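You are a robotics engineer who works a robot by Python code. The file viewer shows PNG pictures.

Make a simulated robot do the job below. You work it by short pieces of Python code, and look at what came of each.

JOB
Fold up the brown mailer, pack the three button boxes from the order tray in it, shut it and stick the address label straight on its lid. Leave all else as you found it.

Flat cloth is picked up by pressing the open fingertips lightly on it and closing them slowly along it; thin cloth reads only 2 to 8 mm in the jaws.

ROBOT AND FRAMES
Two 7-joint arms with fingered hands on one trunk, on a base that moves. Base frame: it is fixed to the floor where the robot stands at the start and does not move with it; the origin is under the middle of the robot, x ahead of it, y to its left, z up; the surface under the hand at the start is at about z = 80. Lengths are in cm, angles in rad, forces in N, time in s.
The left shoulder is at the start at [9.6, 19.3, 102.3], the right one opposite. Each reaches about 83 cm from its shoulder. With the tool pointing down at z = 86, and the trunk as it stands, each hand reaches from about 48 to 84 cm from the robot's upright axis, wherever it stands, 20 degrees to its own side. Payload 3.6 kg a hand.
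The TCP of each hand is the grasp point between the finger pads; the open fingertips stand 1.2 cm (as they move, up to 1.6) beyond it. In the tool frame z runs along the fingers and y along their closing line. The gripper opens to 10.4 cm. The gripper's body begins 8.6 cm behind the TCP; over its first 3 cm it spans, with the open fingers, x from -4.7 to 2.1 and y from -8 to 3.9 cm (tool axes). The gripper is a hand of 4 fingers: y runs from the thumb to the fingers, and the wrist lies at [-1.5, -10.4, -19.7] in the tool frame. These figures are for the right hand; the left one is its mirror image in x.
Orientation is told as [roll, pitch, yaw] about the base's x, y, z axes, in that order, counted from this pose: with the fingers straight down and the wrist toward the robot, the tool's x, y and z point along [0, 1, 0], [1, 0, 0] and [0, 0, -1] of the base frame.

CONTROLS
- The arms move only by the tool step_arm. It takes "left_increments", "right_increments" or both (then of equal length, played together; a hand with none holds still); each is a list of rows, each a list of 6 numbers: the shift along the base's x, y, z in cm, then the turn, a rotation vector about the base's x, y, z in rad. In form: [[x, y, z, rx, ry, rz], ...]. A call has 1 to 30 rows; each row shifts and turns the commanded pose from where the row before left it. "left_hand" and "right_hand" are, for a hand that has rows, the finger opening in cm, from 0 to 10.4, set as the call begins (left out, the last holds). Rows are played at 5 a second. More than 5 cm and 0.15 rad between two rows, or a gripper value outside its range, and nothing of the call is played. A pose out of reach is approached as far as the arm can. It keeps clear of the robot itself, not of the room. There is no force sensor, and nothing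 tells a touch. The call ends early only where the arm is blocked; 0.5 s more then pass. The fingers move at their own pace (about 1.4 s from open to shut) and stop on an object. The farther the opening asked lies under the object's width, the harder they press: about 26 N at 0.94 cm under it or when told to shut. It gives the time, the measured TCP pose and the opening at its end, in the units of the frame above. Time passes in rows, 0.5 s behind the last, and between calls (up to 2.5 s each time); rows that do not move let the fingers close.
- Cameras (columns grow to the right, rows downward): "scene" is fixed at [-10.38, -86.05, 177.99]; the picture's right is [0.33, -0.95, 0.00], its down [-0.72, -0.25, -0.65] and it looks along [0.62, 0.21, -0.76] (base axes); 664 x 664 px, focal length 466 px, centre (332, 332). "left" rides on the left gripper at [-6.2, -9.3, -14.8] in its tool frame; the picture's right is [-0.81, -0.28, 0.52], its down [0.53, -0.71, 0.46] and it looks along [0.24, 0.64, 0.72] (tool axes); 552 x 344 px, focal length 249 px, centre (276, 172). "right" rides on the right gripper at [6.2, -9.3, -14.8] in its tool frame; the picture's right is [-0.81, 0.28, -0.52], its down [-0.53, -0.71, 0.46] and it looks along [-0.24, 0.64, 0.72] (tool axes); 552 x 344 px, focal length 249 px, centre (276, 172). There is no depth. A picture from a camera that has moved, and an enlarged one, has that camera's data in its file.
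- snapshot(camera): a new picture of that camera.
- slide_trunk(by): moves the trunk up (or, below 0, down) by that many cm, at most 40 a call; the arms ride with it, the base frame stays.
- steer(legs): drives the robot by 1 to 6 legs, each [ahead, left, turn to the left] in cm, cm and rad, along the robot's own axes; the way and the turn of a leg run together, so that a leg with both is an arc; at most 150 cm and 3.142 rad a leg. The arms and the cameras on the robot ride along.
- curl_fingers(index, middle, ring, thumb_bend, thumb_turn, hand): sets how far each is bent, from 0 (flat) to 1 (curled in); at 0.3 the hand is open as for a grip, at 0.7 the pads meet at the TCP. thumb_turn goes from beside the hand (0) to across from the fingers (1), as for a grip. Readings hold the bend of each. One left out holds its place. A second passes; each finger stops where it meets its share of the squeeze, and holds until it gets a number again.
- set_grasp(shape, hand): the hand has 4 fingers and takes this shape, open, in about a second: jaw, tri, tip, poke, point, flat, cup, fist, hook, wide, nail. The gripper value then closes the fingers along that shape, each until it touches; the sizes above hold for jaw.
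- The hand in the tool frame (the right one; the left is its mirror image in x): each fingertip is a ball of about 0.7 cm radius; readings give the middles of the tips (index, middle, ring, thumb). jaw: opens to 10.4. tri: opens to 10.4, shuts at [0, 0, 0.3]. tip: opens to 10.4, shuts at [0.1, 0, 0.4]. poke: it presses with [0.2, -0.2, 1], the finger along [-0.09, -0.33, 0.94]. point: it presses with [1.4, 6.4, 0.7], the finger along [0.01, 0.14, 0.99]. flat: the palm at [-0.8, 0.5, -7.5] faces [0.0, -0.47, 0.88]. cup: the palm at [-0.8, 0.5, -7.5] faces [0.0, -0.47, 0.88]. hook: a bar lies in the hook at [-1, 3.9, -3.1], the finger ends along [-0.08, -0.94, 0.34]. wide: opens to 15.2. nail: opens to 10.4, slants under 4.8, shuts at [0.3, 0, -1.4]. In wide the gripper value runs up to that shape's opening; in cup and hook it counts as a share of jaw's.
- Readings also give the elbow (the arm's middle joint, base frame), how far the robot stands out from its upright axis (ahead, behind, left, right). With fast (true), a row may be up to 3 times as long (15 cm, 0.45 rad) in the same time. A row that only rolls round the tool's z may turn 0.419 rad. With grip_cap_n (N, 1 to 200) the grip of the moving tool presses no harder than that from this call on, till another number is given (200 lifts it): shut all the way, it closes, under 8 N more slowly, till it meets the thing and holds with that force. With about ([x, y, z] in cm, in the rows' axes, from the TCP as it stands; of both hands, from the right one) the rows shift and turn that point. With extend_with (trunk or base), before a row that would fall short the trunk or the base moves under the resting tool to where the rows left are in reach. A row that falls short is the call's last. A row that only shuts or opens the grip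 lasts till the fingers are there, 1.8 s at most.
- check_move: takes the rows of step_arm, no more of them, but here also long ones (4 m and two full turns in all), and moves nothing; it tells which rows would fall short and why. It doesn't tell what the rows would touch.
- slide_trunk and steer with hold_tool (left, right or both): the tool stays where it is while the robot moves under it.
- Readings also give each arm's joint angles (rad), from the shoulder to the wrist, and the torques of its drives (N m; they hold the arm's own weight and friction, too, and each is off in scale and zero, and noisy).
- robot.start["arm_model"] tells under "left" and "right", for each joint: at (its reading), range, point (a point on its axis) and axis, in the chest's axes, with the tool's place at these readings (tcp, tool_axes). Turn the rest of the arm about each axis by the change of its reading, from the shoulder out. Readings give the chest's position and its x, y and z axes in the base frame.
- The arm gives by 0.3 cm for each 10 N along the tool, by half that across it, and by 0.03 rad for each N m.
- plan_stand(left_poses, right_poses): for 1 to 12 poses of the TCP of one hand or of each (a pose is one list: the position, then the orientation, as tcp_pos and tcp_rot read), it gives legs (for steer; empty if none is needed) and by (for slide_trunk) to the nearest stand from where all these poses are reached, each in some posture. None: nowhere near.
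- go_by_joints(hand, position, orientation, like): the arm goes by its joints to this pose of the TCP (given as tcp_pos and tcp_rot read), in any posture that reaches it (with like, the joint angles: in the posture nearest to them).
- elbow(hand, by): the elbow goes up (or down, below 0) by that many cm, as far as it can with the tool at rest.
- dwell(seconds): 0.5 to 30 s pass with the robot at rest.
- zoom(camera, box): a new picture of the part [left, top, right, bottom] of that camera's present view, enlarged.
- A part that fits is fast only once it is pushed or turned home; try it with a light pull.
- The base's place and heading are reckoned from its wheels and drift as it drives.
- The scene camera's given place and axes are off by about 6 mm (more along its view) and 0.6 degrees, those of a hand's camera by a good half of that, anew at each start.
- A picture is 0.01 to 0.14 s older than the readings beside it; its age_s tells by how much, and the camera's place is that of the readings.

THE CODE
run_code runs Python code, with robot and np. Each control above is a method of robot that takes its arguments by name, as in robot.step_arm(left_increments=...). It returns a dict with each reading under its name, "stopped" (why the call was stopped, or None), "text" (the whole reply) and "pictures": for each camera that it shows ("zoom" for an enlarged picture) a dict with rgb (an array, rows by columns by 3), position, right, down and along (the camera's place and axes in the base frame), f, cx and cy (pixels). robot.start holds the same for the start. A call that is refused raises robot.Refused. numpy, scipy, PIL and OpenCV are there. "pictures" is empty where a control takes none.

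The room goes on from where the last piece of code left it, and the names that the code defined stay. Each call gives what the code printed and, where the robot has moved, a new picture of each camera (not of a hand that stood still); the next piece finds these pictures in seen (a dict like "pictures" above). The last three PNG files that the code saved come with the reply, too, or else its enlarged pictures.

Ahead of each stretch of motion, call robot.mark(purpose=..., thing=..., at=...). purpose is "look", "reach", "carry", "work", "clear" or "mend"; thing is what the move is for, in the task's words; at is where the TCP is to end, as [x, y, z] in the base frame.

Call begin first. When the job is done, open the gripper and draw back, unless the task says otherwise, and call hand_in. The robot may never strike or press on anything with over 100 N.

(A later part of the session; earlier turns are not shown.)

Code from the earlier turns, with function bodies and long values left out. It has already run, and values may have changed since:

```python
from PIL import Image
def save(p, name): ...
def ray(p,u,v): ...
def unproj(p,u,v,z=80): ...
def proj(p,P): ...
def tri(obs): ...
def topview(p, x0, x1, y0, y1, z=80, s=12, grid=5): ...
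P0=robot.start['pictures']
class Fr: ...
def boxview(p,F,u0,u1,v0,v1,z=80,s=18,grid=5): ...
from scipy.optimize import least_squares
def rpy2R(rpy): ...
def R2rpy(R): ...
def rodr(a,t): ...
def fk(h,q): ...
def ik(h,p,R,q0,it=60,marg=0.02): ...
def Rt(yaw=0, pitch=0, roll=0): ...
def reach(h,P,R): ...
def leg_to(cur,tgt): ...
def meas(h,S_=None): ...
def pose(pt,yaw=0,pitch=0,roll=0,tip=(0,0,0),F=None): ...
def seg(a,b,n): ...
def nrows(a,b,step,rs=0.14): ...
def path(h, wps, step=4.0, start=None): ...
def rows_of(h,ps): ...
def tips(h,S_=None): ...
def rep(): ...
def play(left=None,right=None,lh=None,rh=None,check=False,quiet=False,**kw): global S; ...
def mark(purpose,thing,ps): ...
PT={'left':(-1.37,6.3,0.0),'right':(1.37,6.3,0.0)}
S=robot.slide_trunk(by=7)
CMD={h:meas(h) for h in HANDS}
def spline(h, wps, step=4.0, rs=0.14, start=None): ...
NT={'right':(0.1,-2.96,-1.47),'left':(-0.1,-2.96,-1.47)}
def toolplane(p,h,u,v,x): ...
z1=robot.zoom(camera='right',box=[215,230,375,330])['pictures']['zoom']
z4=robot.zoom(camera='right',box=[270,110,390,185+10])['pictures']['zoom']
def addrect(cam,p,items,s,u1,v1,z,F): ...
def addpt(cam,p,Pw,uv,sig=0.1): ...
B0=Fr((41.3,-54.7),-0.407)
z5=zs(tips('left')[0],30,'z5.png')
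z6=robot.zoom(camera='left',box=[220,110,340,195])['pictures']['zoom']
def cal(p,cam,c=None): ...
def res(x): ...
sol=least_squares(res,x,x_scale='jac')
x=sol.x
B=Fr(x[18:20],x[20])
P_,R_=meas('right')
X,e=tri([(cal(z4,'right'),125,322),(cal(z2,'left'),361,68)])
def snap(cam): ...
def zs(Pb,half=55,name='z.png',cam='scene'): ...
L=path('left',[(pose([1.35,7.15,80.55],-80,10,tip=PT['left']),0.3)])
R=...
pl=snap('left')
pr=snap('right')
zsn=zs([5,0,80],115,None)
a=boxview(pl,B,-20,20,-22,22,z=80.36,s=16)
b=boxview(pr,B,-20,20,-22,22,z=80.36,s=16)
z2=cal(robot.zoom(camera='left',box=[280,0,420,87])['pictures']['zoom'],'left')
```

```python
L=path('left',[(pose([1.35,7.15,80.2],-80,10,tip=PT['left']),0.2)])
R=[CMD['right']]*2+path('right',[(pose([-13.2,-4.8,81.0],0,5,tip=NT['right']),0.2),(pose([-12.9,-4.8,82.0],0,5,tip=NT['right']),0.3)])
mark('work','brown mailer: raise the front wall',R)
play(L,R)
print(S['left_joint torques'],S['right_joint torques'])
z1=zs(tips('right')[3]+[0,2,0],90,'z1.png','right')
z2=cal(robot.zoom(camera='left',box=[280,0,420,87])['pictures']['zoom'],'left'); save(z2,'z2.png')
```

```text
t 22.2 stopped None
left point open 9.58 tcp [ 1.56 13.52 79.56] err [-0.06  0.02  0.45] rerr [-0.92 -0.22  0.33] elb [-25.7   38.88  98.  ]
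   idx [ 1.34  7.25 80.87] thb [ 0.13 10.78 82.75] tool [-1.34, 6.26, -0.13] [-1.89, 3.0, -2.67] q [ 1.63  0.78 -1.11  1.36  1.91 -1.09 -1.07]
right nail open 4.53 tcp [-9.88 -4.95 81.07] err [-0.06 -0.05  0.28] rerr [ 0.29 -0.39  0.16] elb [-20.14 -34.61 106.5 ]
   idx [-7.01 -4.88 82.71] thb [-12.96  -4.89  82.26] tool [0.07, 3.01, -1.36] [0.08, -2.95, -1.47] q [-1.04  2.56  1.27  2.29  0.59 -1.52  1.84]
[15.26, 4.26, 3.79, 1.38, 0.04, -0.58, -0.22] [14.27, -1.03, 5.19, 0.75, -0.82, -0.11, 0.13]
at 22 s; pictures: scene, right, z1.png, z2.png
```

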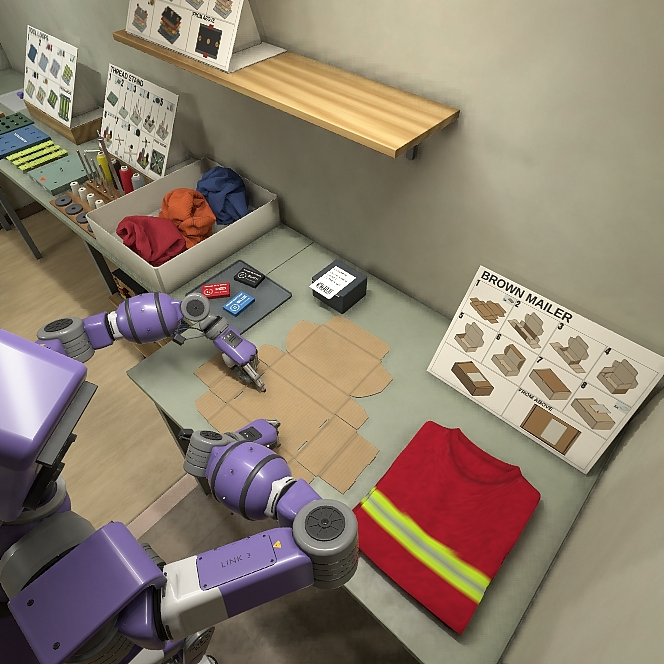

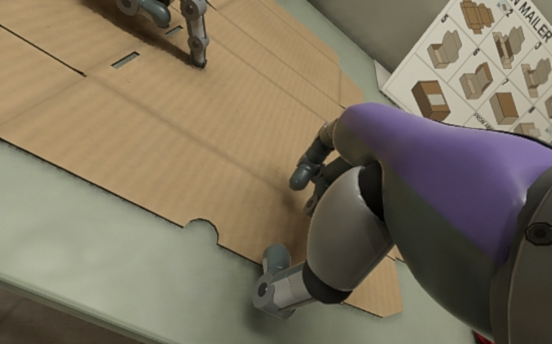

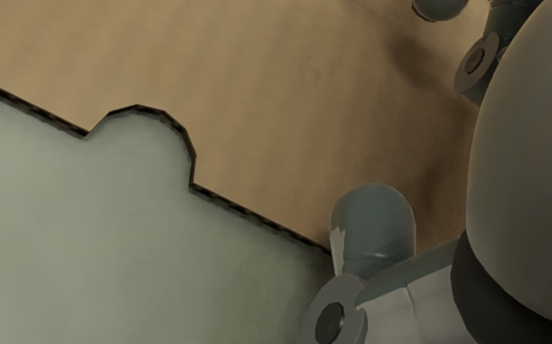

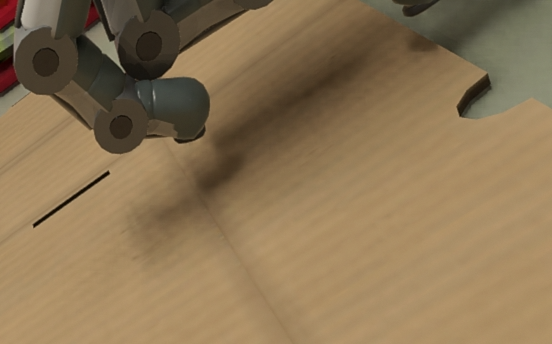

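```python
z1=zs(tips('left')[0]+[0,0,0.5],20,'z1.png','right')
z2=cal(robot.zoom(camera='left',box=[295,10,345,41])['pictures']['zoom'],'left'); save(z2,'z2.png')
z3=zs(tips('left')[3],25,'z3.png','right')
```

```text
at 22 s; pictures: z1.png, z2.png, z3.png
```

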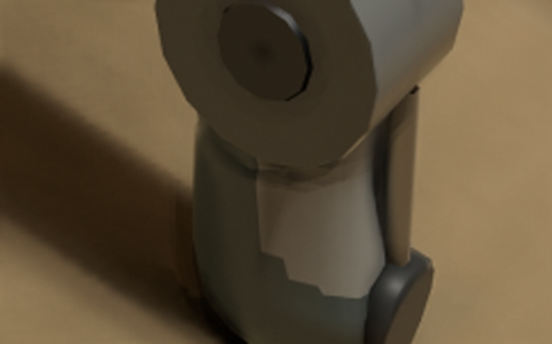

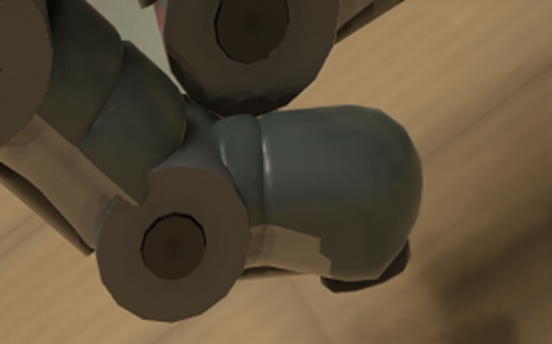

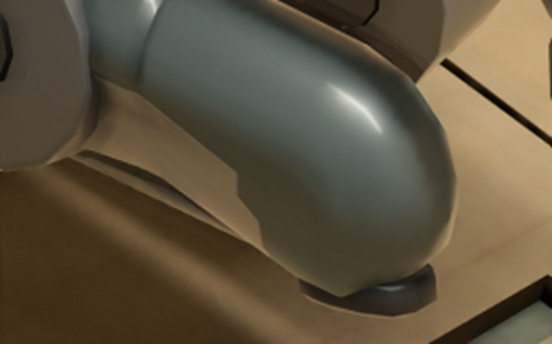

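```python
R=path('right',[pose([-13.6,-3.6,82.9],0,7,tip=NT['right'])],step=0.5)
mark('mend','brown mailer: get under the front wall',R)
play(None,R+[R[-1]],rh=6.0)
z1=cal(robot.zoom(camera='right',box=[215,230,375,330])['pictures']['zoom'],'right'); save(z1,'z1.png')
print(S['right_bend'],proj(z1,B.w(tips('right')[3])))
```

```text
t 23.3 stopped None
left point open 0.0 tcp [ 1.69 13.4  79.62] err [ 0.07 -0.1   0.51] rerr [-0.92 -0.22  0.21] elb [-26.03  38.82  97.89]
   idx [ 1.48  7.05 80.88] thb [ 0.26 10.66 82.81] tool [-1.34, 6.34, -0.06] [-1.89, 3.0, -2.67] q [ 1.62  0.77 -1.11  1.35  1.91 -1.08 -1.08]
right nail open 6.0 tcp [-10.42  -4.04  81.71] err [ 0.07 -0.34 -0.09] rerr [0.28 0.53 0.16] elb [-20.68 -34.15 103.92]
   idx [-6.78 -3.97 82.64] thb [-14.25  -4.06  81.95] tool [0.07, 3.72, -0.51] [-0.01, -3.78, -0.67] q [-1.16  2.56  1.4   2.31  0.54 -1.62  1.77]
[0.51, 0.93, 0.95, 0.38, 1.0] [173.36 153.02]
at 23 s; pictures: scene, right, left, z1.png
```

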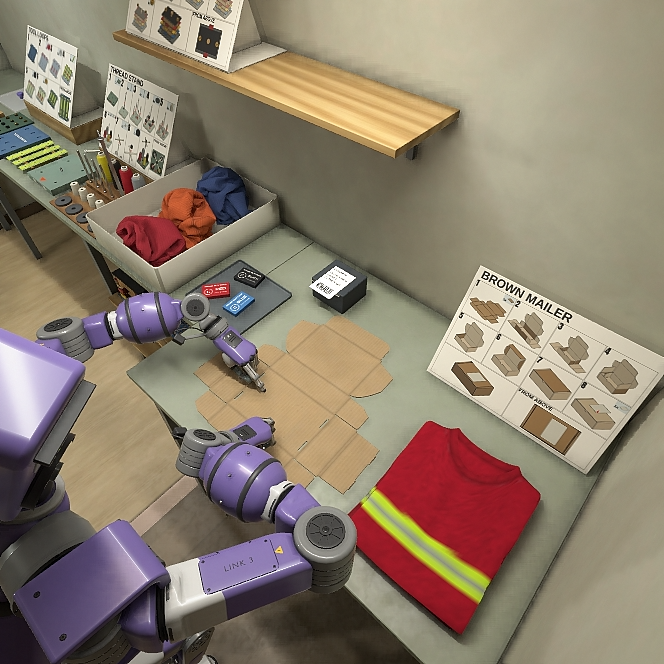

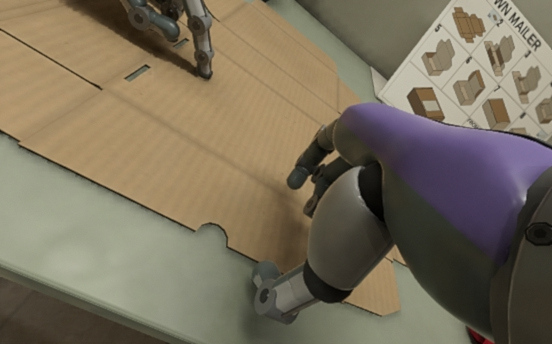

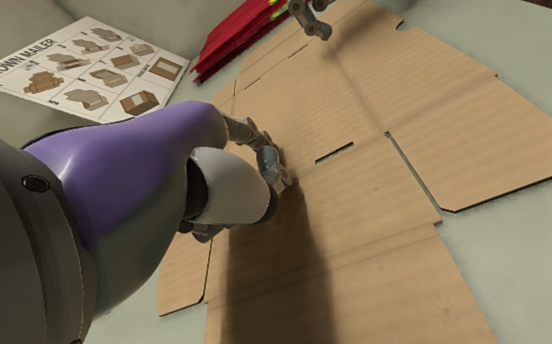

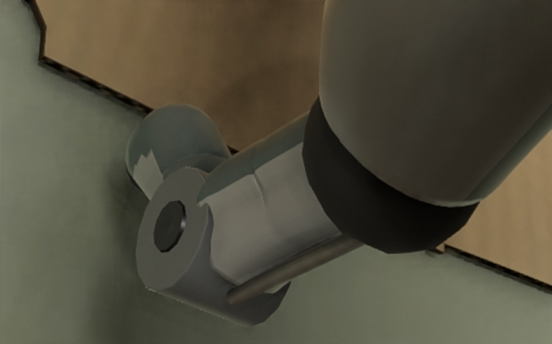

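```python
ip=toolplane(z1,'right',168,227,0.8); tp=np.array(S['right_fingertips'][3]); print(ip,tp,np.degrees(np.arctan2(tp[1]-ip[1],tp[2]-ip[2])))
for uv in [(42,56),(148,108),(447,245),(548,288)]: print(B.l(unproj(z1,*uv,80.36)))
print('lower edge',B.l(unproj(z1,42,65,80.15)),B.l(unproj(z1,144,114,80.15)))
```

```text
[ 0.8  -5.5  -2.96] [-0.01 -3.78 -0.67] 36.99142554703681
[-12.99  -1.73  80.36]
[-12.91  -4.06  80.36]
[-12.41 -11.74  80.36]
[-12.14 -14.84  80.36]
lower edge [-13.04  -1.85  80.15] [-12.94  -4.11  80.15]
at 23 s; pictures: none, as the robot has not moved
```

```python
N6={'right':(0.0,-3.78,-0.67),'left':(0.0,-3.78,-0.67)}
R=path('right',[(pose([-14.3,-4.8,81.2],0,15,tip=N6['right']),0.5),(pose([-14.2,-4.8,80.45],0,15,tip=N6['right']),0.3)])
R=R+[R[-1]]
mark('mend','brown mailer: get under the front wall',R)
play(None,R)
print(S['right_joint torques'])
R=path('right',[(pose([-13.0,-4.8,80.45],0,15,tip=N6['right']),0.25)])
play(None,R)
print(S['right_joint torques'])
z1=cal(robot.zoom(camera='right',box=[215,230,375,330])['pictures']['zoom'],'right'); save(z1,'z1.png')
z2=cal(robot.zoom(camera='left',box=[330,0,420,56])['pictures']['zoom'],'left'); save(z2,'z2.png')
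```

```text
t 24.7 stopped None
left point open 9.6 tcp [ 1.66 13.4  79.6 ] err [ 0.04 -0.1   0.49] rerr [-0.81 -0.2   0.33] elb [-26.03  38.82  97.89]
   idx [ 1.46  7.04 80.85] thb [ 0.24 10.65 82.78] tool [-1.34, 6.34, -0.06] [-1.89, 3.0, -2.67] q [ 1.63  0.77 -1.11  1.36  1.91 -1.08 -1.07]
right nail open 5.97 tcp [-10.36  -5.22  81.23] err [ 0.01 -0.42  0.45] rerr [0.28 0.5  0.26] elb [-20.42 -34.4  104.74]
   idx [-6.89 -5.14 82.66] thb [-14.18  -5.31  81.  ] tool [0.07, 3.72, -0.51] [-0.08, -3.75, -0.73] q [-1.11  2.56  1.22  2.37  0.34 -1.64  1.9 ]
[11.71, -1.97, 2.37, -0.5, -0.25, 0.07, 0.06]
t 26.2 stopped None
left point open 0.0 tcp [ 1.68 13.34 79.57] err [ 0.06 -0.16  0.46] rerr [-0.81 -0.2   0.33] elb [-26.03  38.82  97.89]
   idx [ 1.47  6.98 80.82] thb [ 0.25 10.59 82.75] tool [-1.34, 6.34, -0.06] [-1.89, 3.0, -2.67] q [ 1.63  0.77 -1.11  1.36  1.91 -1.08 -1.07]
right nail open 5.98 tcp [-9.24 -5.29 81.2 ] err [-0.06 -0.49  0.42] rerr [0.16 1.13 0.29] elb [-20.66 -34.71 104.89]
   idx [-5.75 -5.2  82.59] thb [-13.18  -5.33  80.84] tool [0.07, 3.72, -0.51] [-0.03, -3.92, -0.6] q [-1.1   2.56  1.23  2.33  0.37 -1.6   1.88]
[10.82, -1.96, 1.32, -1.67, -0.33, 0.06, 0.11]
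at 26 s; pictures: scene, right, z1.png, z2.png
```

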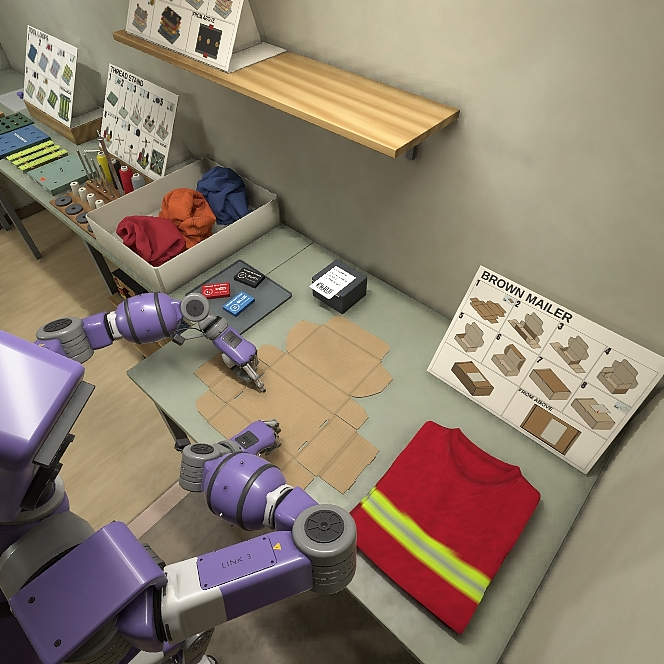

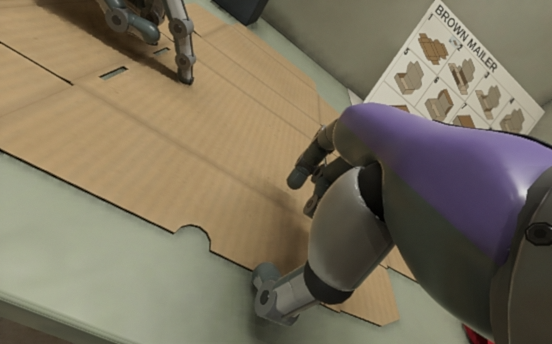

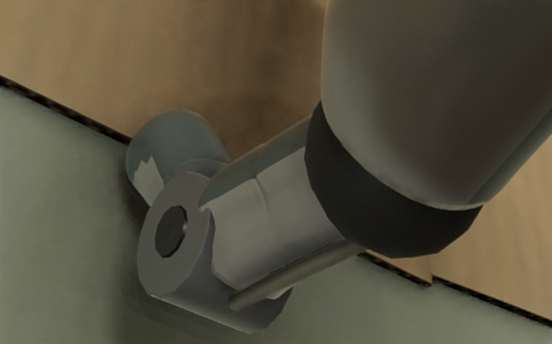

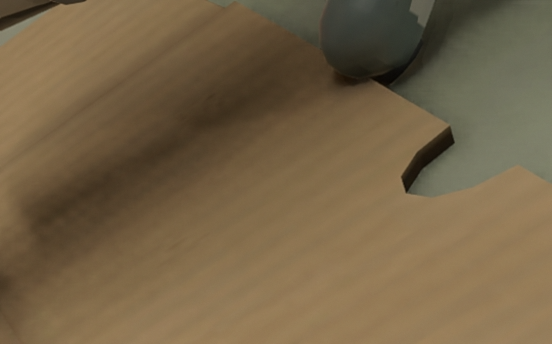

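```python
for uv in [(0,76),(128,138),(436,276),(548,322)]: print(B.l(unproj(z1,*uv,80.36)))
R=path('right',[(pose([-12.85,-4.8,81.0],0,15,tip=N6['right']),0.2),(pose([-12.6,-4.8,82.0],0,15,tip=N6['right']),0.3)])
mark('work','brown mailer: raise the front wall',R)
play(None,R)
z1=cal(robot.zoom(camera='right',box=[175,210,375,335])['pictures']['zoom'],'right'); save(z1,'z1.png')
z2=cal(robot.zoom(camera='left',box=[330,0,420,56])['pictures']['zoom'],'left'); save(z2,'z2.png')
```

```text
[-12.95  -1.93  80.36]
[-12.85  -4.48  80.36]
[-12.37 -11.74  80.36]
[-12.06 -14.94  80.36]
t 27.9 stopped None
left point open 0.0 tcp [ 1.69 13.38 79.56] err [ 0.07 -0.12  0.45] rerr [-0.92 -0.22  0.21] elb [-26.03  38.82  97.89]
   idx [ 1.47  7.03 80.82] thb [ 0.26 10.64 82.75] tool [-1.34, 6.34, -0.06] [-1.89, 3.0, -2.67] q [ 1.63  0.77 -1.11  1.36  1.91 -1.08 -1.08]
right nail open 6.0 tcp [-8.61 -5.32 82.25] err [ 0.17 -0.52 -0.08] rerr [0.17 0.33 0.06] elb [-20.32 -34.76 105.88]
   idx [-5.14 -5.25 83.69] thb [-12.27  -5.3   81.96] tool [0.07, 3.72, -0.51] [0.02, -3.61, -0.65] q [-1.07  2.55  1.24  2.33  0.38 -1.6   1.87]
at 28 s; pictures: scene, right, z1.png, z2.png
```

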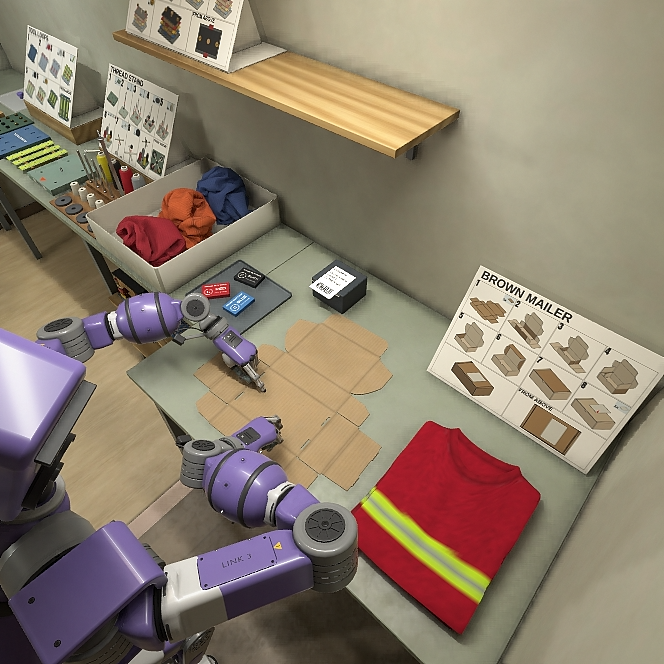

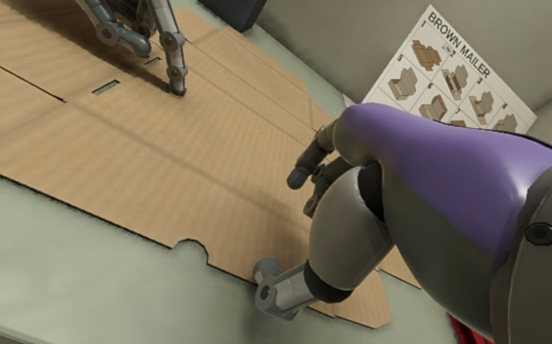

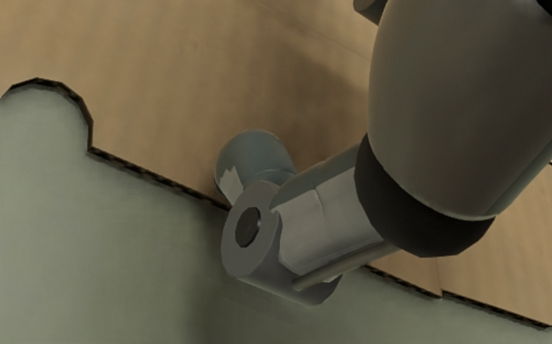

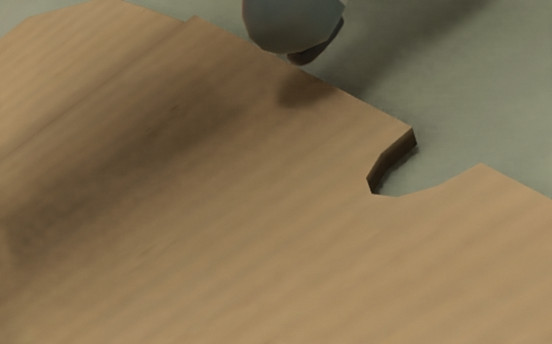

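```python
X,e=tri([(z1,91,146),(z2,412,127)]); print(B.l(X),e)
z3=cal(robot.zoom(camera='right',box=[150,220,230,270])['pictures']['zoom'],'right'); save(z3,'z3.png')
z4=cal(robot.zoom(camera='left',box=[370,5,520,99])['pictures']['zoom'],'left'); save(z4,'z4.png')
zsn=zs([5,0,80],115,None)
Image.fromarray(boxview(zsn,B,-20,38,-29,29,z=80.36,s=15)).save('b_s.png')
```

```text
[-12.55  -2.17  80.3 ] [0.07805826614333597, 0.07805826614335187]
at 28 s; pictures: z3.png, z4.png, b_s.png
```

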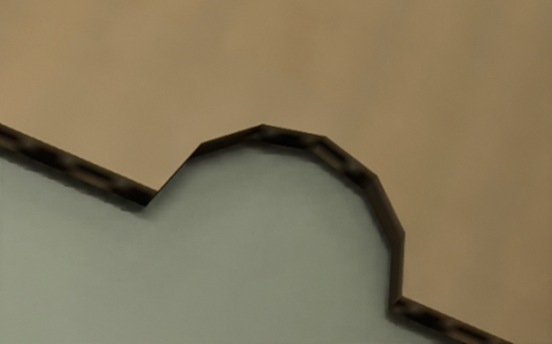

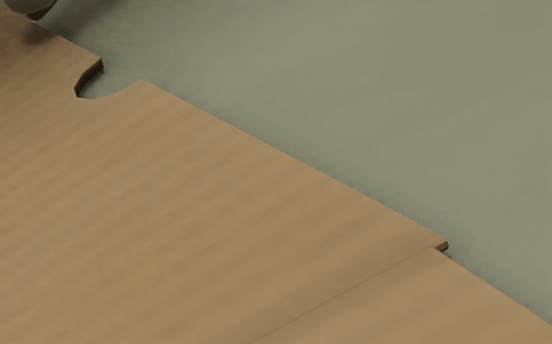

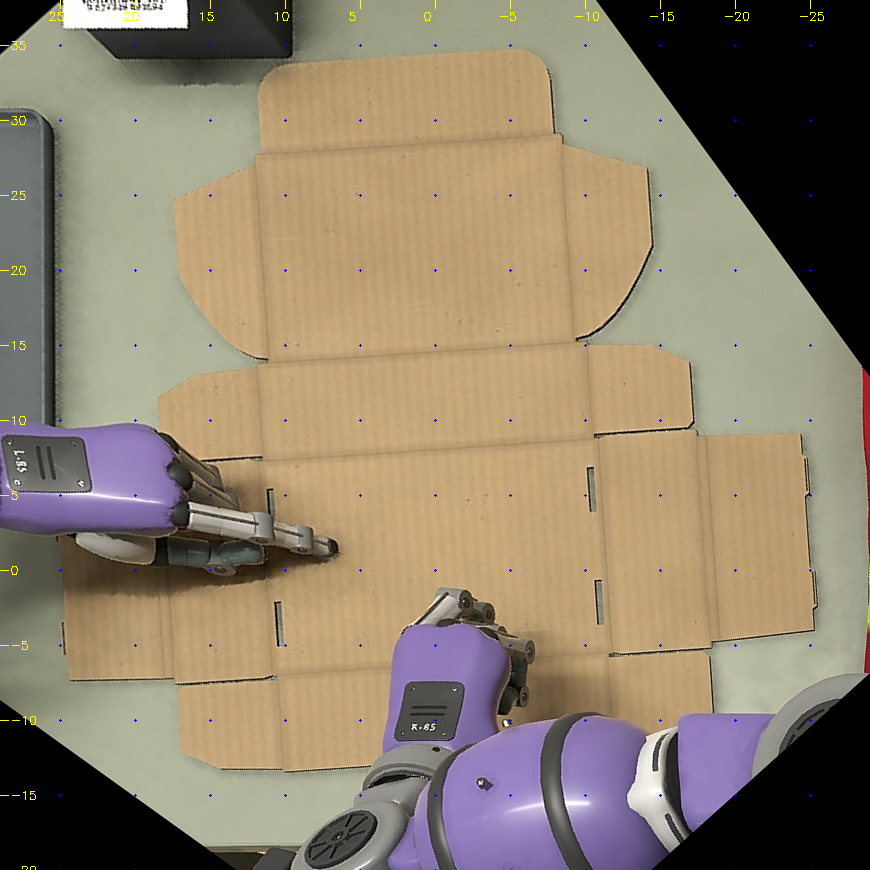

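```python
T0=B   # table frame = the blank's first place
def chest():
    return np.array(S['chest position']),np.array(S['chest axes']).T
def solve(h,p,q0=None,shift=(0,0,0)):
    cp,cr=chest(); cp=cp+B.R@np.array(shift,float)
    best=None
    for s in ([q0] if q0 is not None else [[1.6,0.8,-1.1,1.4,1.9,-1.1,-1.0],[1.0,0.8,-1.0,1.8,1.0,-1.2,0.0],[1.3,0.8,-1.2,1.8,0.5,-1.5,1.0],[0.6,0.8,-0.6,2.0,1.5,-1.0,-0.5]]):
        q,e,pts=ik(h,cr.T@(p[0]-cp),cr.T@p[1],s)
        if best is None or e<best[1]: best=(q,e,B.l(cr@pts[3]+cp))
        if e<0.1: break
    return best
print('robot in table frame',B.l(list(S['robot x, y, heading'][:2])+[0]),S['robot x, y, heading'][2]-B.yaw)
FT=(0,10.6,-1.9); uc=-15
tests={'back in':('right',pose([uc+13,-8,81],90,10,tip=FT)),'back up':('right',pose([uc+4,-8,87],90,10,tip=FT)),
'front in':('right',pose([uc-12,-7,78],90,10,tip=FT)),'front up':('right',pose([uc-7,-7,86],90,10,tip=FT)),
'side in':('right',pose([uc-7,-22,78],90,10,tip=FT)),'side up':('right',pose([uc-2,-9,92],90,0,tip=FT)),'side down':('right',pose([uc,-7,84],90,-40,tip=FT)),
'pin':('left',pose([uc+2,6,81],-90,0,0)),'pin roll':('left',pose([uc+2,6,81],-90,0,30)),'pin roll-':('left',pose([uc+2,6,81],-90,0,-30)),'tilt':('left',pose([uc-6,6,81],-90,0,0))}
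for sh in (0,-6):
    print('shift',sh)
    for k,(h,p) in tests.items():
        q,e,el=solve(h,p,shift=(sh,0,0)); print('  ',k,round(e,2),q,el)
print(B.R.T@tests['pin roll'][1][1])
```

```text
robot in table frame [-55.44  -0.42   0.  ] -0.002731461163023585
shift 0
   back in 0.01 [ 1.56  0.83 -1.07  1.34  1.98 -1.24 -1.32] [-27.85 -40.93  97.44]
   back up 0.0 [ 1.51  1.13 -1.03  1.85  2.01 -1.14 -1.08] [-34.29 -46.75 100.95]
   front in 0.0 [ 1.12  1.44 -1.17  2.29  1.85 -0.66 -1.17] [-43.35 -50.19 103.88]
   front up 0.03 [ 1.34  1.42 -1.05  2.27  1.99 -0.88 -1.03] [-41.61 -50.02 104.73]
   side in 0.0 [ 1.08  1.54 -1.05  1.82  2.36 -1.   -1.79] [-44.84 -50.7  106.76]
   side up 0.01 [ 1.69  1.29 -1.02  2.15  1.97 -1.26 -0.79] [-37.06 -48.85 105.47]
   side down 0.0 [ 2.05  0.75 -1.38  2.09  1.56 -1.76 -0.24] [-22.93 -38.73 107.17]
   pin 0.0 [ 1.67  0.86 -1.25  2.01  1.59 -1.08 -0.55] [-27.21  40.73  99.39]
   pin roll 0.0 [ 1.5   1.   -1.26  2.37  0.85 -0.88 -0.34] [-31.62  43.58  98.04]
   pin roll- 0.0 [ 1.68  0.65 -1.24  1.53  1.99 -1.41 -0.63] [-23.5   35.65  97.92]
   tilt 0.0 [ 1.6   0.98 -1.27  2.32  1.44 -1.03 -0.33] [-30.29  43.28  99.46]
shift -6
   back in 0.01 [ 1.68  0.62 -1.08  0.92  1.97 -1.36 -1.47] [-29.02 -35.59  98.12]
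   back up 0.01 [ 1.6   0.96 -1.04  1.57  2.   -1.25 -1.15] [-35.87 -43.71  99.9 ]
   front in 0.01 [ 1.21  1.3  -1.12  2.11  1.9  -0.8  -1.17] [-46.21 -48.91 100.9 ]
   front up 0.0 [ 1.43  1.24 -1.04  2.05  1.99 -1.01 -1.04] [-43.43 -48.34 101.95]
   side in 0.0 [ 1.19  1.35 -1.    1.62  2.25 -1.16 -1.68] [-47.17 -49.53 102.49]
   side up 0.03 [ 1.76  1.12 -1.05  1.91  1.94 -1.34 -0.85] [-38.57 -46.63 104.29]
   side down 0.02 [ 2.08  0.67 -1.41  1.84  1.53 -1.75 -0.41] [-27.48 -36.75 107.6 ]
   pin 0.0 [ 1.71  0.75 -1.24  1.75  1.67 -1.13 -0.7 ] [-30.7   38.08  99.39]
   pin roll 0.0 [ 1.58  0.92 -1.27  2.15  1.02 -0.83 -0.51] [-35.19  41.99  98.38]
   pin roll- 0.01 [ 1.75  0.5  -1.24  1.18  2.01 -1.53 -0.78] [-26.66  31.29  98.75]
   tilt 0.0 [ 1.65  0.89 -1.26  2.09  1.55 -1.07 -0.49] [-34.02  41.46  99.39]
[[ 0.87  0.    0.5 ]
 [ 0.   -1.    0.  ]
 [ 0.5   0.   -0.87]]
at 28 s; pictures: none, as the robot has not moved
```

```python
def track(h,ps,q0=None):
    q=np.array(q0 if q0 is not None else S[h+'_joint angles']); out=[]
    for p in ps:
        q,e,el=solve(h,p,q); out.append((q,e,el))
    return out
cp,cr=chest()
hov=pose([-4,-27,89],90,10,tip=FT)
qh=solve('right',hov); print(qh)
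for mid in [pose([-14,-12,90],20,10),pose([-18,-28,92],60,10),pose([-24,-34,92],90,10),pose([-20,-38,92],90,10)]:
    ps=path('right',[mid]); tr=track('right',ps); qa=tr[-1][0]
    P=np.array([B.l(cr@fk('right',qa+(qh[0]-qa)*t)[0]+cp) for t in np.linspace(0,1,7)])
    print(qa,round(max(t[1] for t in tr),2)); print(P.T)
```

```text
(array([ 1.69,  1.04, -0.98,  1.02,  2.1 , -1.67, -1.61]), np.float64(0.00239971424829817), array([-30.9 , -45.25, 102.54]))
[-0.7   2.07  1.23  2.49  0.89 -1.07  1.27] 2.47
[[-12.22  -7.73 -10.46 -14.14 -14.18 -10.17  -4.01]
 [-11.9  -29.92 -43.29 -48.81 -47.58 -42.67 -37.1 ]
 [ 89.97  91.    90.98  87.63  83.5   82.08  85.29]]
[-0.41  1.36  1.09  2.22  2.02 -1.04 -0.69] 1.2
[[-18.   -15.76 -13.8  -11.61  -9.11  -6.49  -4.01]
 [-28.   -32.55 -35.02 -35.66 -35.39 -35.49 -37.1 ]
 [ 92.02  89.96  87.26  84.71  83.12  83.14  85.29]]
[-0.32  1.32  1.05  1.98  2.28 -1.55 -1.3 ] 1.39
[[-24.   -21.32 -18.33 -14.92 -11.25  -7.53  -4.01]
 [-34.   -36.05 -36.81 -36.48 -35.76 -35.63 -37.1 ]
 [ 92.    89.88  87.4   85.18  83.78  83.67  85.29]]
[-0.4   1.47  1.05  1.73  2.34 -1.57 -1.46] 0.56
[[-20.   -19.22 -17.79 -15.3  -11.88  -7.97  -4.01]
 [-38.   -41.01 -42.08 -41.34 -39.5  -37.67 -37.1 ]
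 [ 92.    89.95  87.23  84.67  83.13  83.2   85.29]]
at 28 s; pictures: none, as the robot has not moved
```

```python
def sub(F,u,v,yaw): 
    c=F.w([u,v,0]); return Fr(c[:2],F.yaw+yaw)
K=sub(T0,0.89,0.0,0.066)   # the blank's present frame
TI={'left':(0,5.8,0.25),'right':(0,5.8,0.25)}
R=spline('right',[pose([-12,-9,86],10,12),pose([-19,-28,92],60,10),pose([-16,-36,92],90,10),pose([-3,-24,92],90,10,tip=FT)])
L=path('left',[(pose([1.4,7,83],-82,7,tip=PT['left']),1.5),(pose([2,0.5,83],-90,0,tip=TI['left'],F=K),2)])
R2=path('right',[pose([-3,-20,81.2],90,10,tip=FT),pose([-3,-8,81.2],90,10,tip=FT),pose([-12,-8,87],90,10,tip=FT)],start=R[-1])
play(L,R+R2,check=True)
```

```text
27 rows: right hand would fall short: row 2, 3, 4, 5, 6, 7, 8, 24 (row 2: joint 4 at its end (1 is at the shoulder); short by 1.0 cm and 0.035 rad; another posture of the arm reaches the last pose; with extend_with the robot looks for a place from which the rows are in reach)
left fingertips at the last pose, as now bent (base frame): [[42.6, -54.4, 83.3], [47.2, -48.6, 89.0], [48.7, -48.8, 89.5], [43.3, -51.2, 86.0]]
right fingertips at the last pose, as now bent (base frame): [[24.5, -62.9, 84.3], [23.4, -67.6, 87.8], [24.7, -68.6, 88.5], [21.6, -69.6, 83.2]]
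at 28 s; pictures: scene
```

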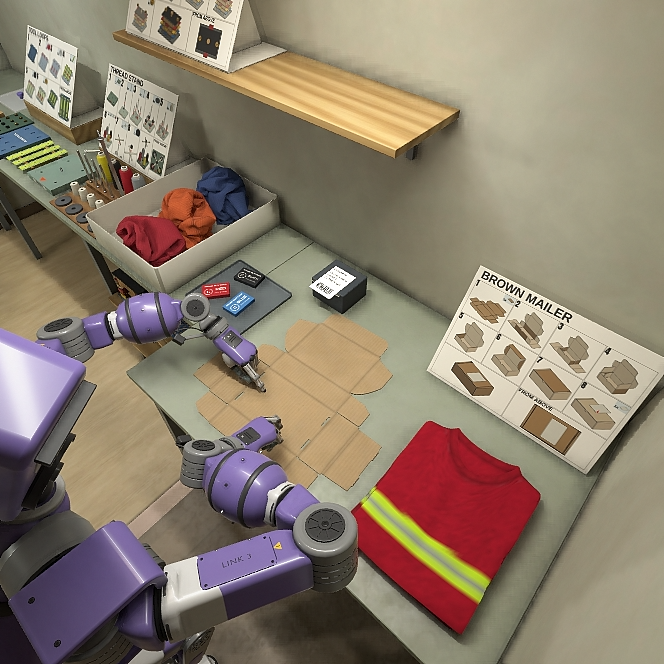

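```python
for wps in ([pose([-9,-10,85],20,3),pose([-13,-24,88],65,0),pose([-18,-36,90],90,5),pose([-3,-24,92],90,10,tip=FT)],
            [pose([-9,-10,85],25,3),pose([-16,-22,87],75,0),pose([-24,-32,88],90,10),pose([-3,-24,92],90,10,tip=FT)]):
    R=spline('right',wps)
    R2=path('right',[pose([-3,-20,81.2],90,10,tip=FT),pose([-3,-8,81.2],90,10,tip=FT),pose([-12,-8,87],90,10,tip=FT)],start=R[-1])
    print(len(R)); r=play(None,R+R2,check=True)
    print(np.array([t[0] for t in track('right',R+R2)])[::3])
```

```text
22
31 rows: every row is in reach
right fingertips at the last pose, as now bent (base frame): [[27.2, -64.1, 82.4], [26.2, -68.8, 85.8], [27.5, -69.8, 86.6], [24.3, -70.8, 81.3]]
[[-1.03  2.48  1.25  2.35  0.45 -1.48  1.78]
 [-0.86  2.24  1.24  2.33  0.76 -1.09  1.34]
 [-0.74  2.01  1.15  2.3   1.08 -0.8   0.73]
 [-0.64  1.83  1.1   2.2   1.62 -0.76 -0.1 ]
 [-0.62  1.67  1.14  2.06  2.04 -1.   -0.81]
 [-0.59  1.53  1.18  1.84  2.26 -1.39 -1.34]
 [-0.63  1.68  1.14  1.59  2.38 -1.44 -1.54]
 [-0.8   2.1   1.13  1.1   2.62 -1.42 -1.71]
 [-1.03  2.17  1.12  1.12  2.67 -1.2  -1.84]
 [-0.99  2.27  1.1   1.4   2.62 -0.9  -1.61]
 [-0.73  1.99  0.97  1.89  2.44 -0.81 -1.36]]
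28
37 rows: every row is in reach
right fingertips at the last pose, as now bent (base frame): [[27.4, -78.7, 82.1], [26.4, -83.4, 85.5], [27.7, -84.4, 86.3], [24.5, -85.4, 80.9]]
[[-1.03  2.49  1.25  2.35  0.43 -1.49  1.79]
 [-0.9   2.28  1.23  2.34  0.66 -1.13  1.42]
 [-0.78  2.11  1.16  2.3   0.94 -0.84  0.95]
 [-0.66  1.96  1.06  2.27  1.34 -0.69  0.31]
 [-0.62  1.82  1.06  2.22  1.78 -0.77 -0.38]
 [-0.61  1.64  1.09  2.17  2.05 -0.99 -0.89]
 [-0.58  1.36  1.12  2.1   2.23 -1.31 -1.29]
 [-0.57  1.41  1.1   1.92  2.3  -1.4  -1.45]
 [-0.6   1.65  1.05  1.66  2.42 -1.37 -1.56]
 [-0.76  2.11  1.05  1.1   2.66 -1.41 -1.74]
 [-1.    2.18  1.05  1.12  2.72 -1.19 -1.86]
 [-0.95  2.29  1.03  1.4   2.68 -0.89 -1.65]
 [-0.66  2.02  0.89  1.89  2.49 -0.79 -1.41]]
at 28 s; pictures: scene
```

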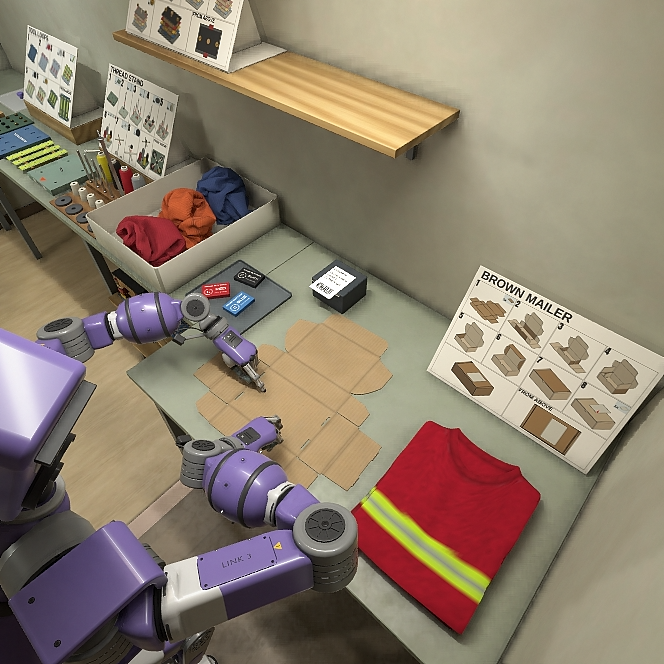

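```python
R=spline('right',[pose([-9,-10,85],20,3),pose([-13,-24,88.5],65,0),pose([-18,-36,92],90,5)])
mark('mend','brown mailer: new hold to slide it over the table edge',L)
play(L,R)
hov=pose([-3,-25,94],90,10,tip=FT); qh=solve('right',hov)[0]; qa=np.array(S['right_joint angles']); cp,cr=chest()
print(qa,qh); print(np.array([B.l(cr@fk('right',qa+(qh-qa)*t)[0]+cp) for t in np.linspace(0,1,7)]).T)
```

```text
t 30.8 stopped None
left point open 0.0 tcp [ 2.46  6.17 83.28] err [-0.01 -0.25  0.03] rerr [-0.01  0.11  0.  ] elb [-21.02  33.04 100.88]
   idx [ 1.54 -0.25 83.34] thb [ 0.78  3.05 85.95] tool [-1.34, 6.34, -0.06] [-1.89, 3.0, -2.67] q [ 1.81  0.55 -1.2   1.3   1.73 -1.24 -0.88]
right nail open 5.97 tcp [-17.89 -36.44  92.06] err [ 0.11 -0.44  0.06] rerr [ 0.1  -0.11  0.07] elb [-45.26 -50.86 108.82]
   idx [-17.96 -32.78  92.9 ] thb [-17.88 -40.28  92.36] tool [0.07, 3.72, -0.51] [0.0, -3.8, -0.64] q [-0.42  1.55  1.06  1.77  2.3  -1.49 -1.4 ]
[-0.42  1.55  1.06  1.77  2.3  -1.49 -1.4 ] [ 1.79  1.02 -0.97  1.06  2.09 -1.7  -1.48]
[[-17.89 -17.57 -16.65 -14.42 -10.98  -6.94  -2.99]
 [-36.43 -40.51 -42.2  -41.53 -39.26 -36.65 -35.1 ]
 [ 92.13  91.12  89.11  87.06  86.12  87.08  90.29]]
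at 31 s; pictures: scene, right, left
```

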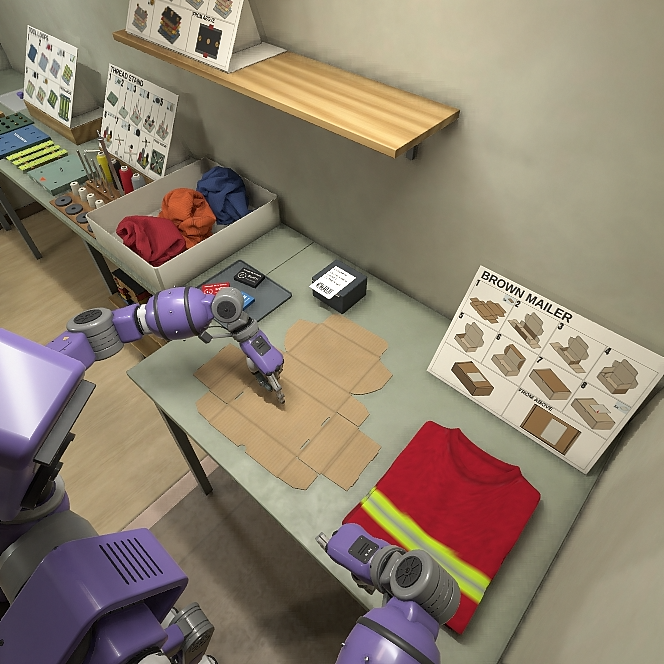

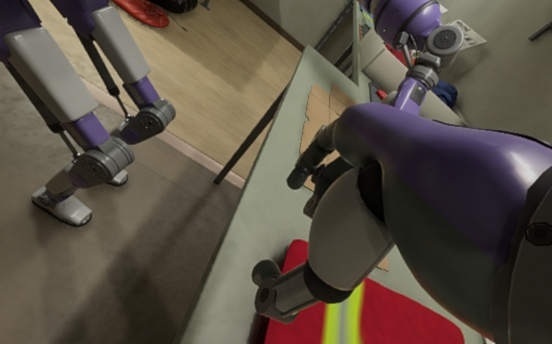

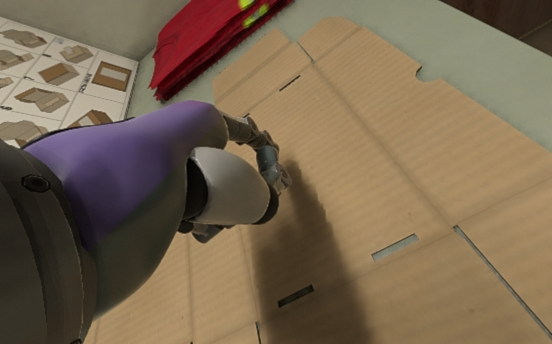

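```python
S=robot.set_grasp(shape='tip',hand='left')
S=robot.set_grasp(shape='flat',hand='right'); print(S['right_fingertips'],S['left_fingertips'])
hov=pose([-3,-25,96],90,10,tip=FT); qh=solve('right',hov)[0]
mark('reach','brown mailer: back wall',hov)
S=robot.go_by_joints(hand='right',position=[float(x) for x in hov[0]],orientation=[float(x) for x in R2rpy(hov[1])],like=[float(x) for x in qh])
CMD['right']=hov
rep(); print(tips('right'))
z1=zs(tips('right')[1]+[0,-7,2],65,'z1.png')
```

```text
[[1.09, 9.46, -2.29], [-1.09, 9.98, -1.33], [-3.29, 9.35, -2.07], [4.84, 5.1, -4.49]] [[0.09, 5.83, 0.24], [0.93, -0.4, -4.76], [2.43, -0.64, -5.5], [0.03, -5.99, 0.11]]
t 37.2 stopped None
left tip open 9.23 tcp [ 2.47  6.16 83.26] err [ 0.   -0.25  0.01] rerr [-0.01  0.11  0.  ] elb [-20.29  32.85 101.45]
   idx [ 2.95  0.35 83.02] thb [ 2.11 12.14 83.15] tool [0.09, 5.83, 0.24] [0.03, -5.99, 0.11] q [ 1.83  0.56 -1.23  1.31  1.75 -1.22 -0.88]
right flat open 0.0 tcp [ -3.07 -35.2   92.35] err [-0.07 -0.09  0.06] rerr [ 0.2   0.06 -0.13] elb [-29.61 -44.75 104.27]
   idx [ -4.17 -26.08  96.54] thb [ -7.21 -30.53  98.  ] tool [1.12, 9.71, -2.51] [4.15, 5.58, -4.73] q [ 1.8   1.01 -0.91  1.06  2.07 -1.75 -1.44]
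[[ -4.17 -26.08  96.54]
 [ -1.95 -25.08  96.03]
 [  0.23 -25.94  96.41]
 [ -7.21 -30.53  98.  ]]
at 37 s; pictures: scene, right, left, z1.png
```

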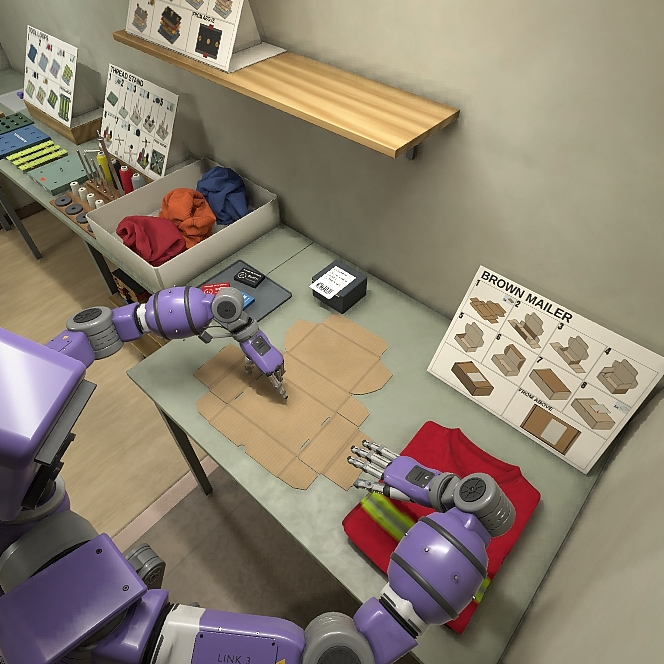

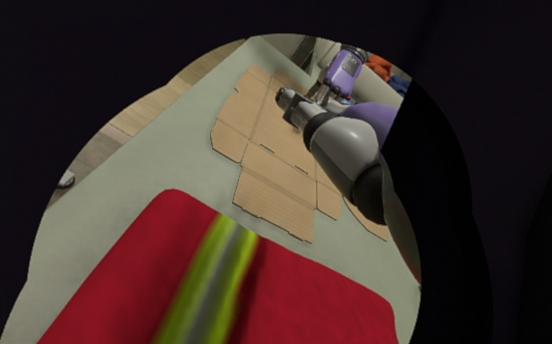

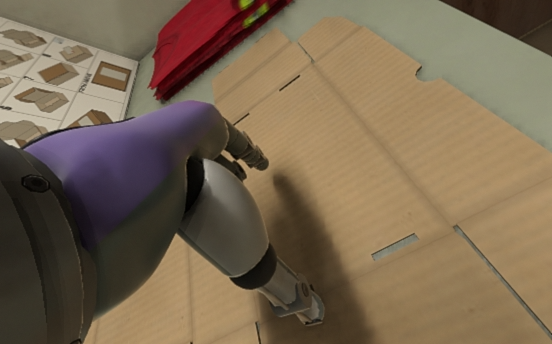

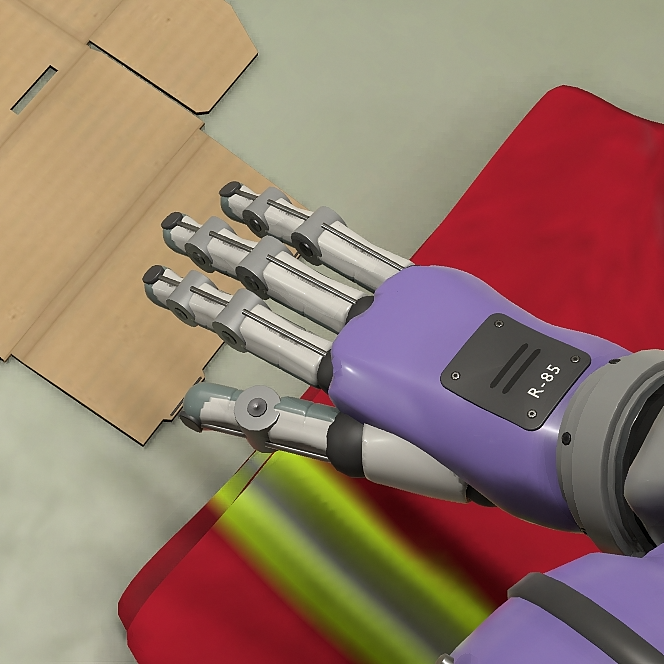

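```python
K2=sub(T0,-15.9,0,0)
L=path('left',[(pose([2,0.5,81.3],-90,0.6,tip=TI['left'],F=K),1.0),(pose([2,0.5,80.6],-90,0.6,tip=TI['left'],F=K),0.35)])
L+=[L[-1]]+path('left',[pose([2,0.5,80.6],-90,0.6,tip=TI['left'],F=K2)],step=1.5,start=L[-1])
mark('carry','brown mailer: slide over the table edge',L)
play(L,None)
zsn=zs([-10,0,80],125,None)
Image.fromarray(boxview(zsn,T0,-34,24,-29,29,z=80.36,s=15)).save('b_s.png')
```

```text
t 41.1 stopped None
left tip open 9.71 tcp [-13.83   6.13  81.16] err [ 0.07 -0.18  0.37] rerr [-0.09 -0.29  0.01] elb [-27.81  41.17  99.41]
   idx [-13.92   0.62  80.84] thb [-13.95  12.19  80.98] tool [-0.09, 5.5, 0.39] [-0.12, -6.06, 0.11] q [ 1.67  0.89 -1.26  2.05  1.59 -1.06 -0.54]
right flat open 0.0 tcp [ -3.1  -35.2   92.36] err [-0.1  -0.09  0.07] rerr [ 0.2   0.06 -0.13] elb [-29.55 -44.92 104.36]
   idx [ -4.19 -26.08  96.55] thb [ -7.23 -30.53  98.01] tool [1.12, 9.71, -2.51] [4.15, 5.58, -4.73] q [ 1.8   1.01 -0.9   1.07  2.07 -1.76 -1.43]
at 41 s; pictures: scene, left, b_s.png
```

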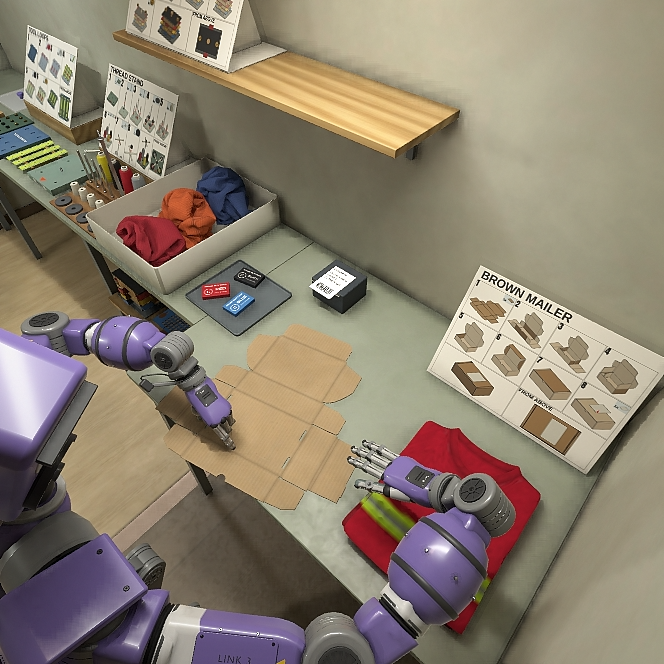

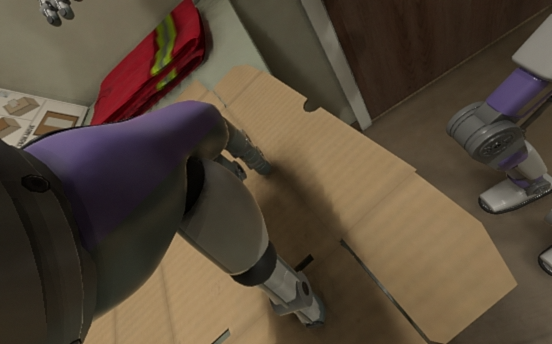

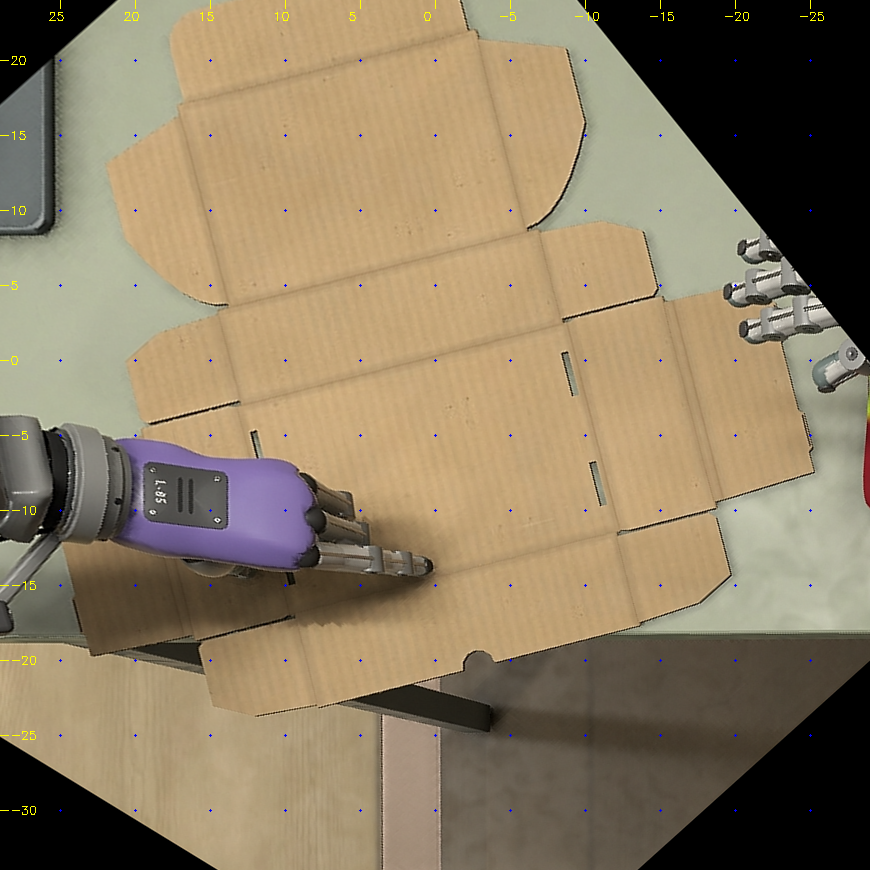

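```python
K=sub(T0,-7.16,0.43,0.25)
FM={'right':(-1.08,10.55,-1.9),'left':(1.08,10.55,-1.9)}
L=path('left',[(pose([-13.9,0.5,83],-90,0.6,tip=TI['left']),1.5),(pose([2,6,84],-85,12,tip=PT['left'],F=K),3)])
R=spline('right',[pose([3,-8,84],85,-10,tip=FM['right'],F=K)])
mark('mend','brown mailer: slide over the table edge',L)
play(L,R,quiet=True)
S=robot.set_grasp(shape='point',hand='left')
L=path('left',[(pose([2,6,81.5],-85,12,tip=PT['left'],F=K),1.3),(pose([2,6,80.7],-85,12,tip=PT['left'],F=K),0.4)])
R=path('right',[(pose([3,-8,81.3],85,-10,tip=FM['right'],F=K),1.4),(pose([3,-8,80.2],85,-10,tip=FM['right'],F=K),0.55)])
play(L,R); print(tips('right'),S['right_fingertips'],S['right_joint torques'],S['left_joint torques'])
```

```text
t 46.0 stopped None
left point open 0.0 tcp [-7.46 12.76 79.51] err [-0.01 -0.25  0.12] rerr [-0.39 -0.02 -0.21] elb [-33.35  45.29  99.8 ]
   idx [-6.75  6.51 80.87] thb [-8.36  9.9  82.8 ] tool [-1.37, 6.29, -0.01] [-1.79, 3.06, -2.69] q [ 1.52  1.08 -1.19  1.9   1.75 -0.75 -0.69]
right flat open 0.0 tcp [ -1.48 -17.44  80.51] err [ 0.12 -0.1   0.35] rerr [ 1.   -0.24 -0.01] elb [-24.14 -38.33  99.89]
   idx [-4.21 -7.77 81.45] thb [ -6.56 -11.85  84.23] tool [1.12, 9.71, -2.51] [4.08, 5.67, -4.7] q [ 1.74  0.73 -1.14  1.42  1.68 -1.45 -1.14]
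[[ -4.21  -7.77  81.45]
 [ -2.34  -6.58  80.87]
 [  0.11  -6.95  81.31]
 [ -6.56 -11.85  84.23]] [[1.12, 9.71, -2.51], [-0.92, 10.66, -2.06], [-3.28, 9.84, -2.36], [4.08, 5.67, -4.7]] [13.99, 0.7, 4.12, 1.24, 0.24, 0.32, 0.09] [13.51, 5.87, 6.95, 1.28, 0.5, 0.67, -0.13]
at 46 s; pictures: scene, right, left
```

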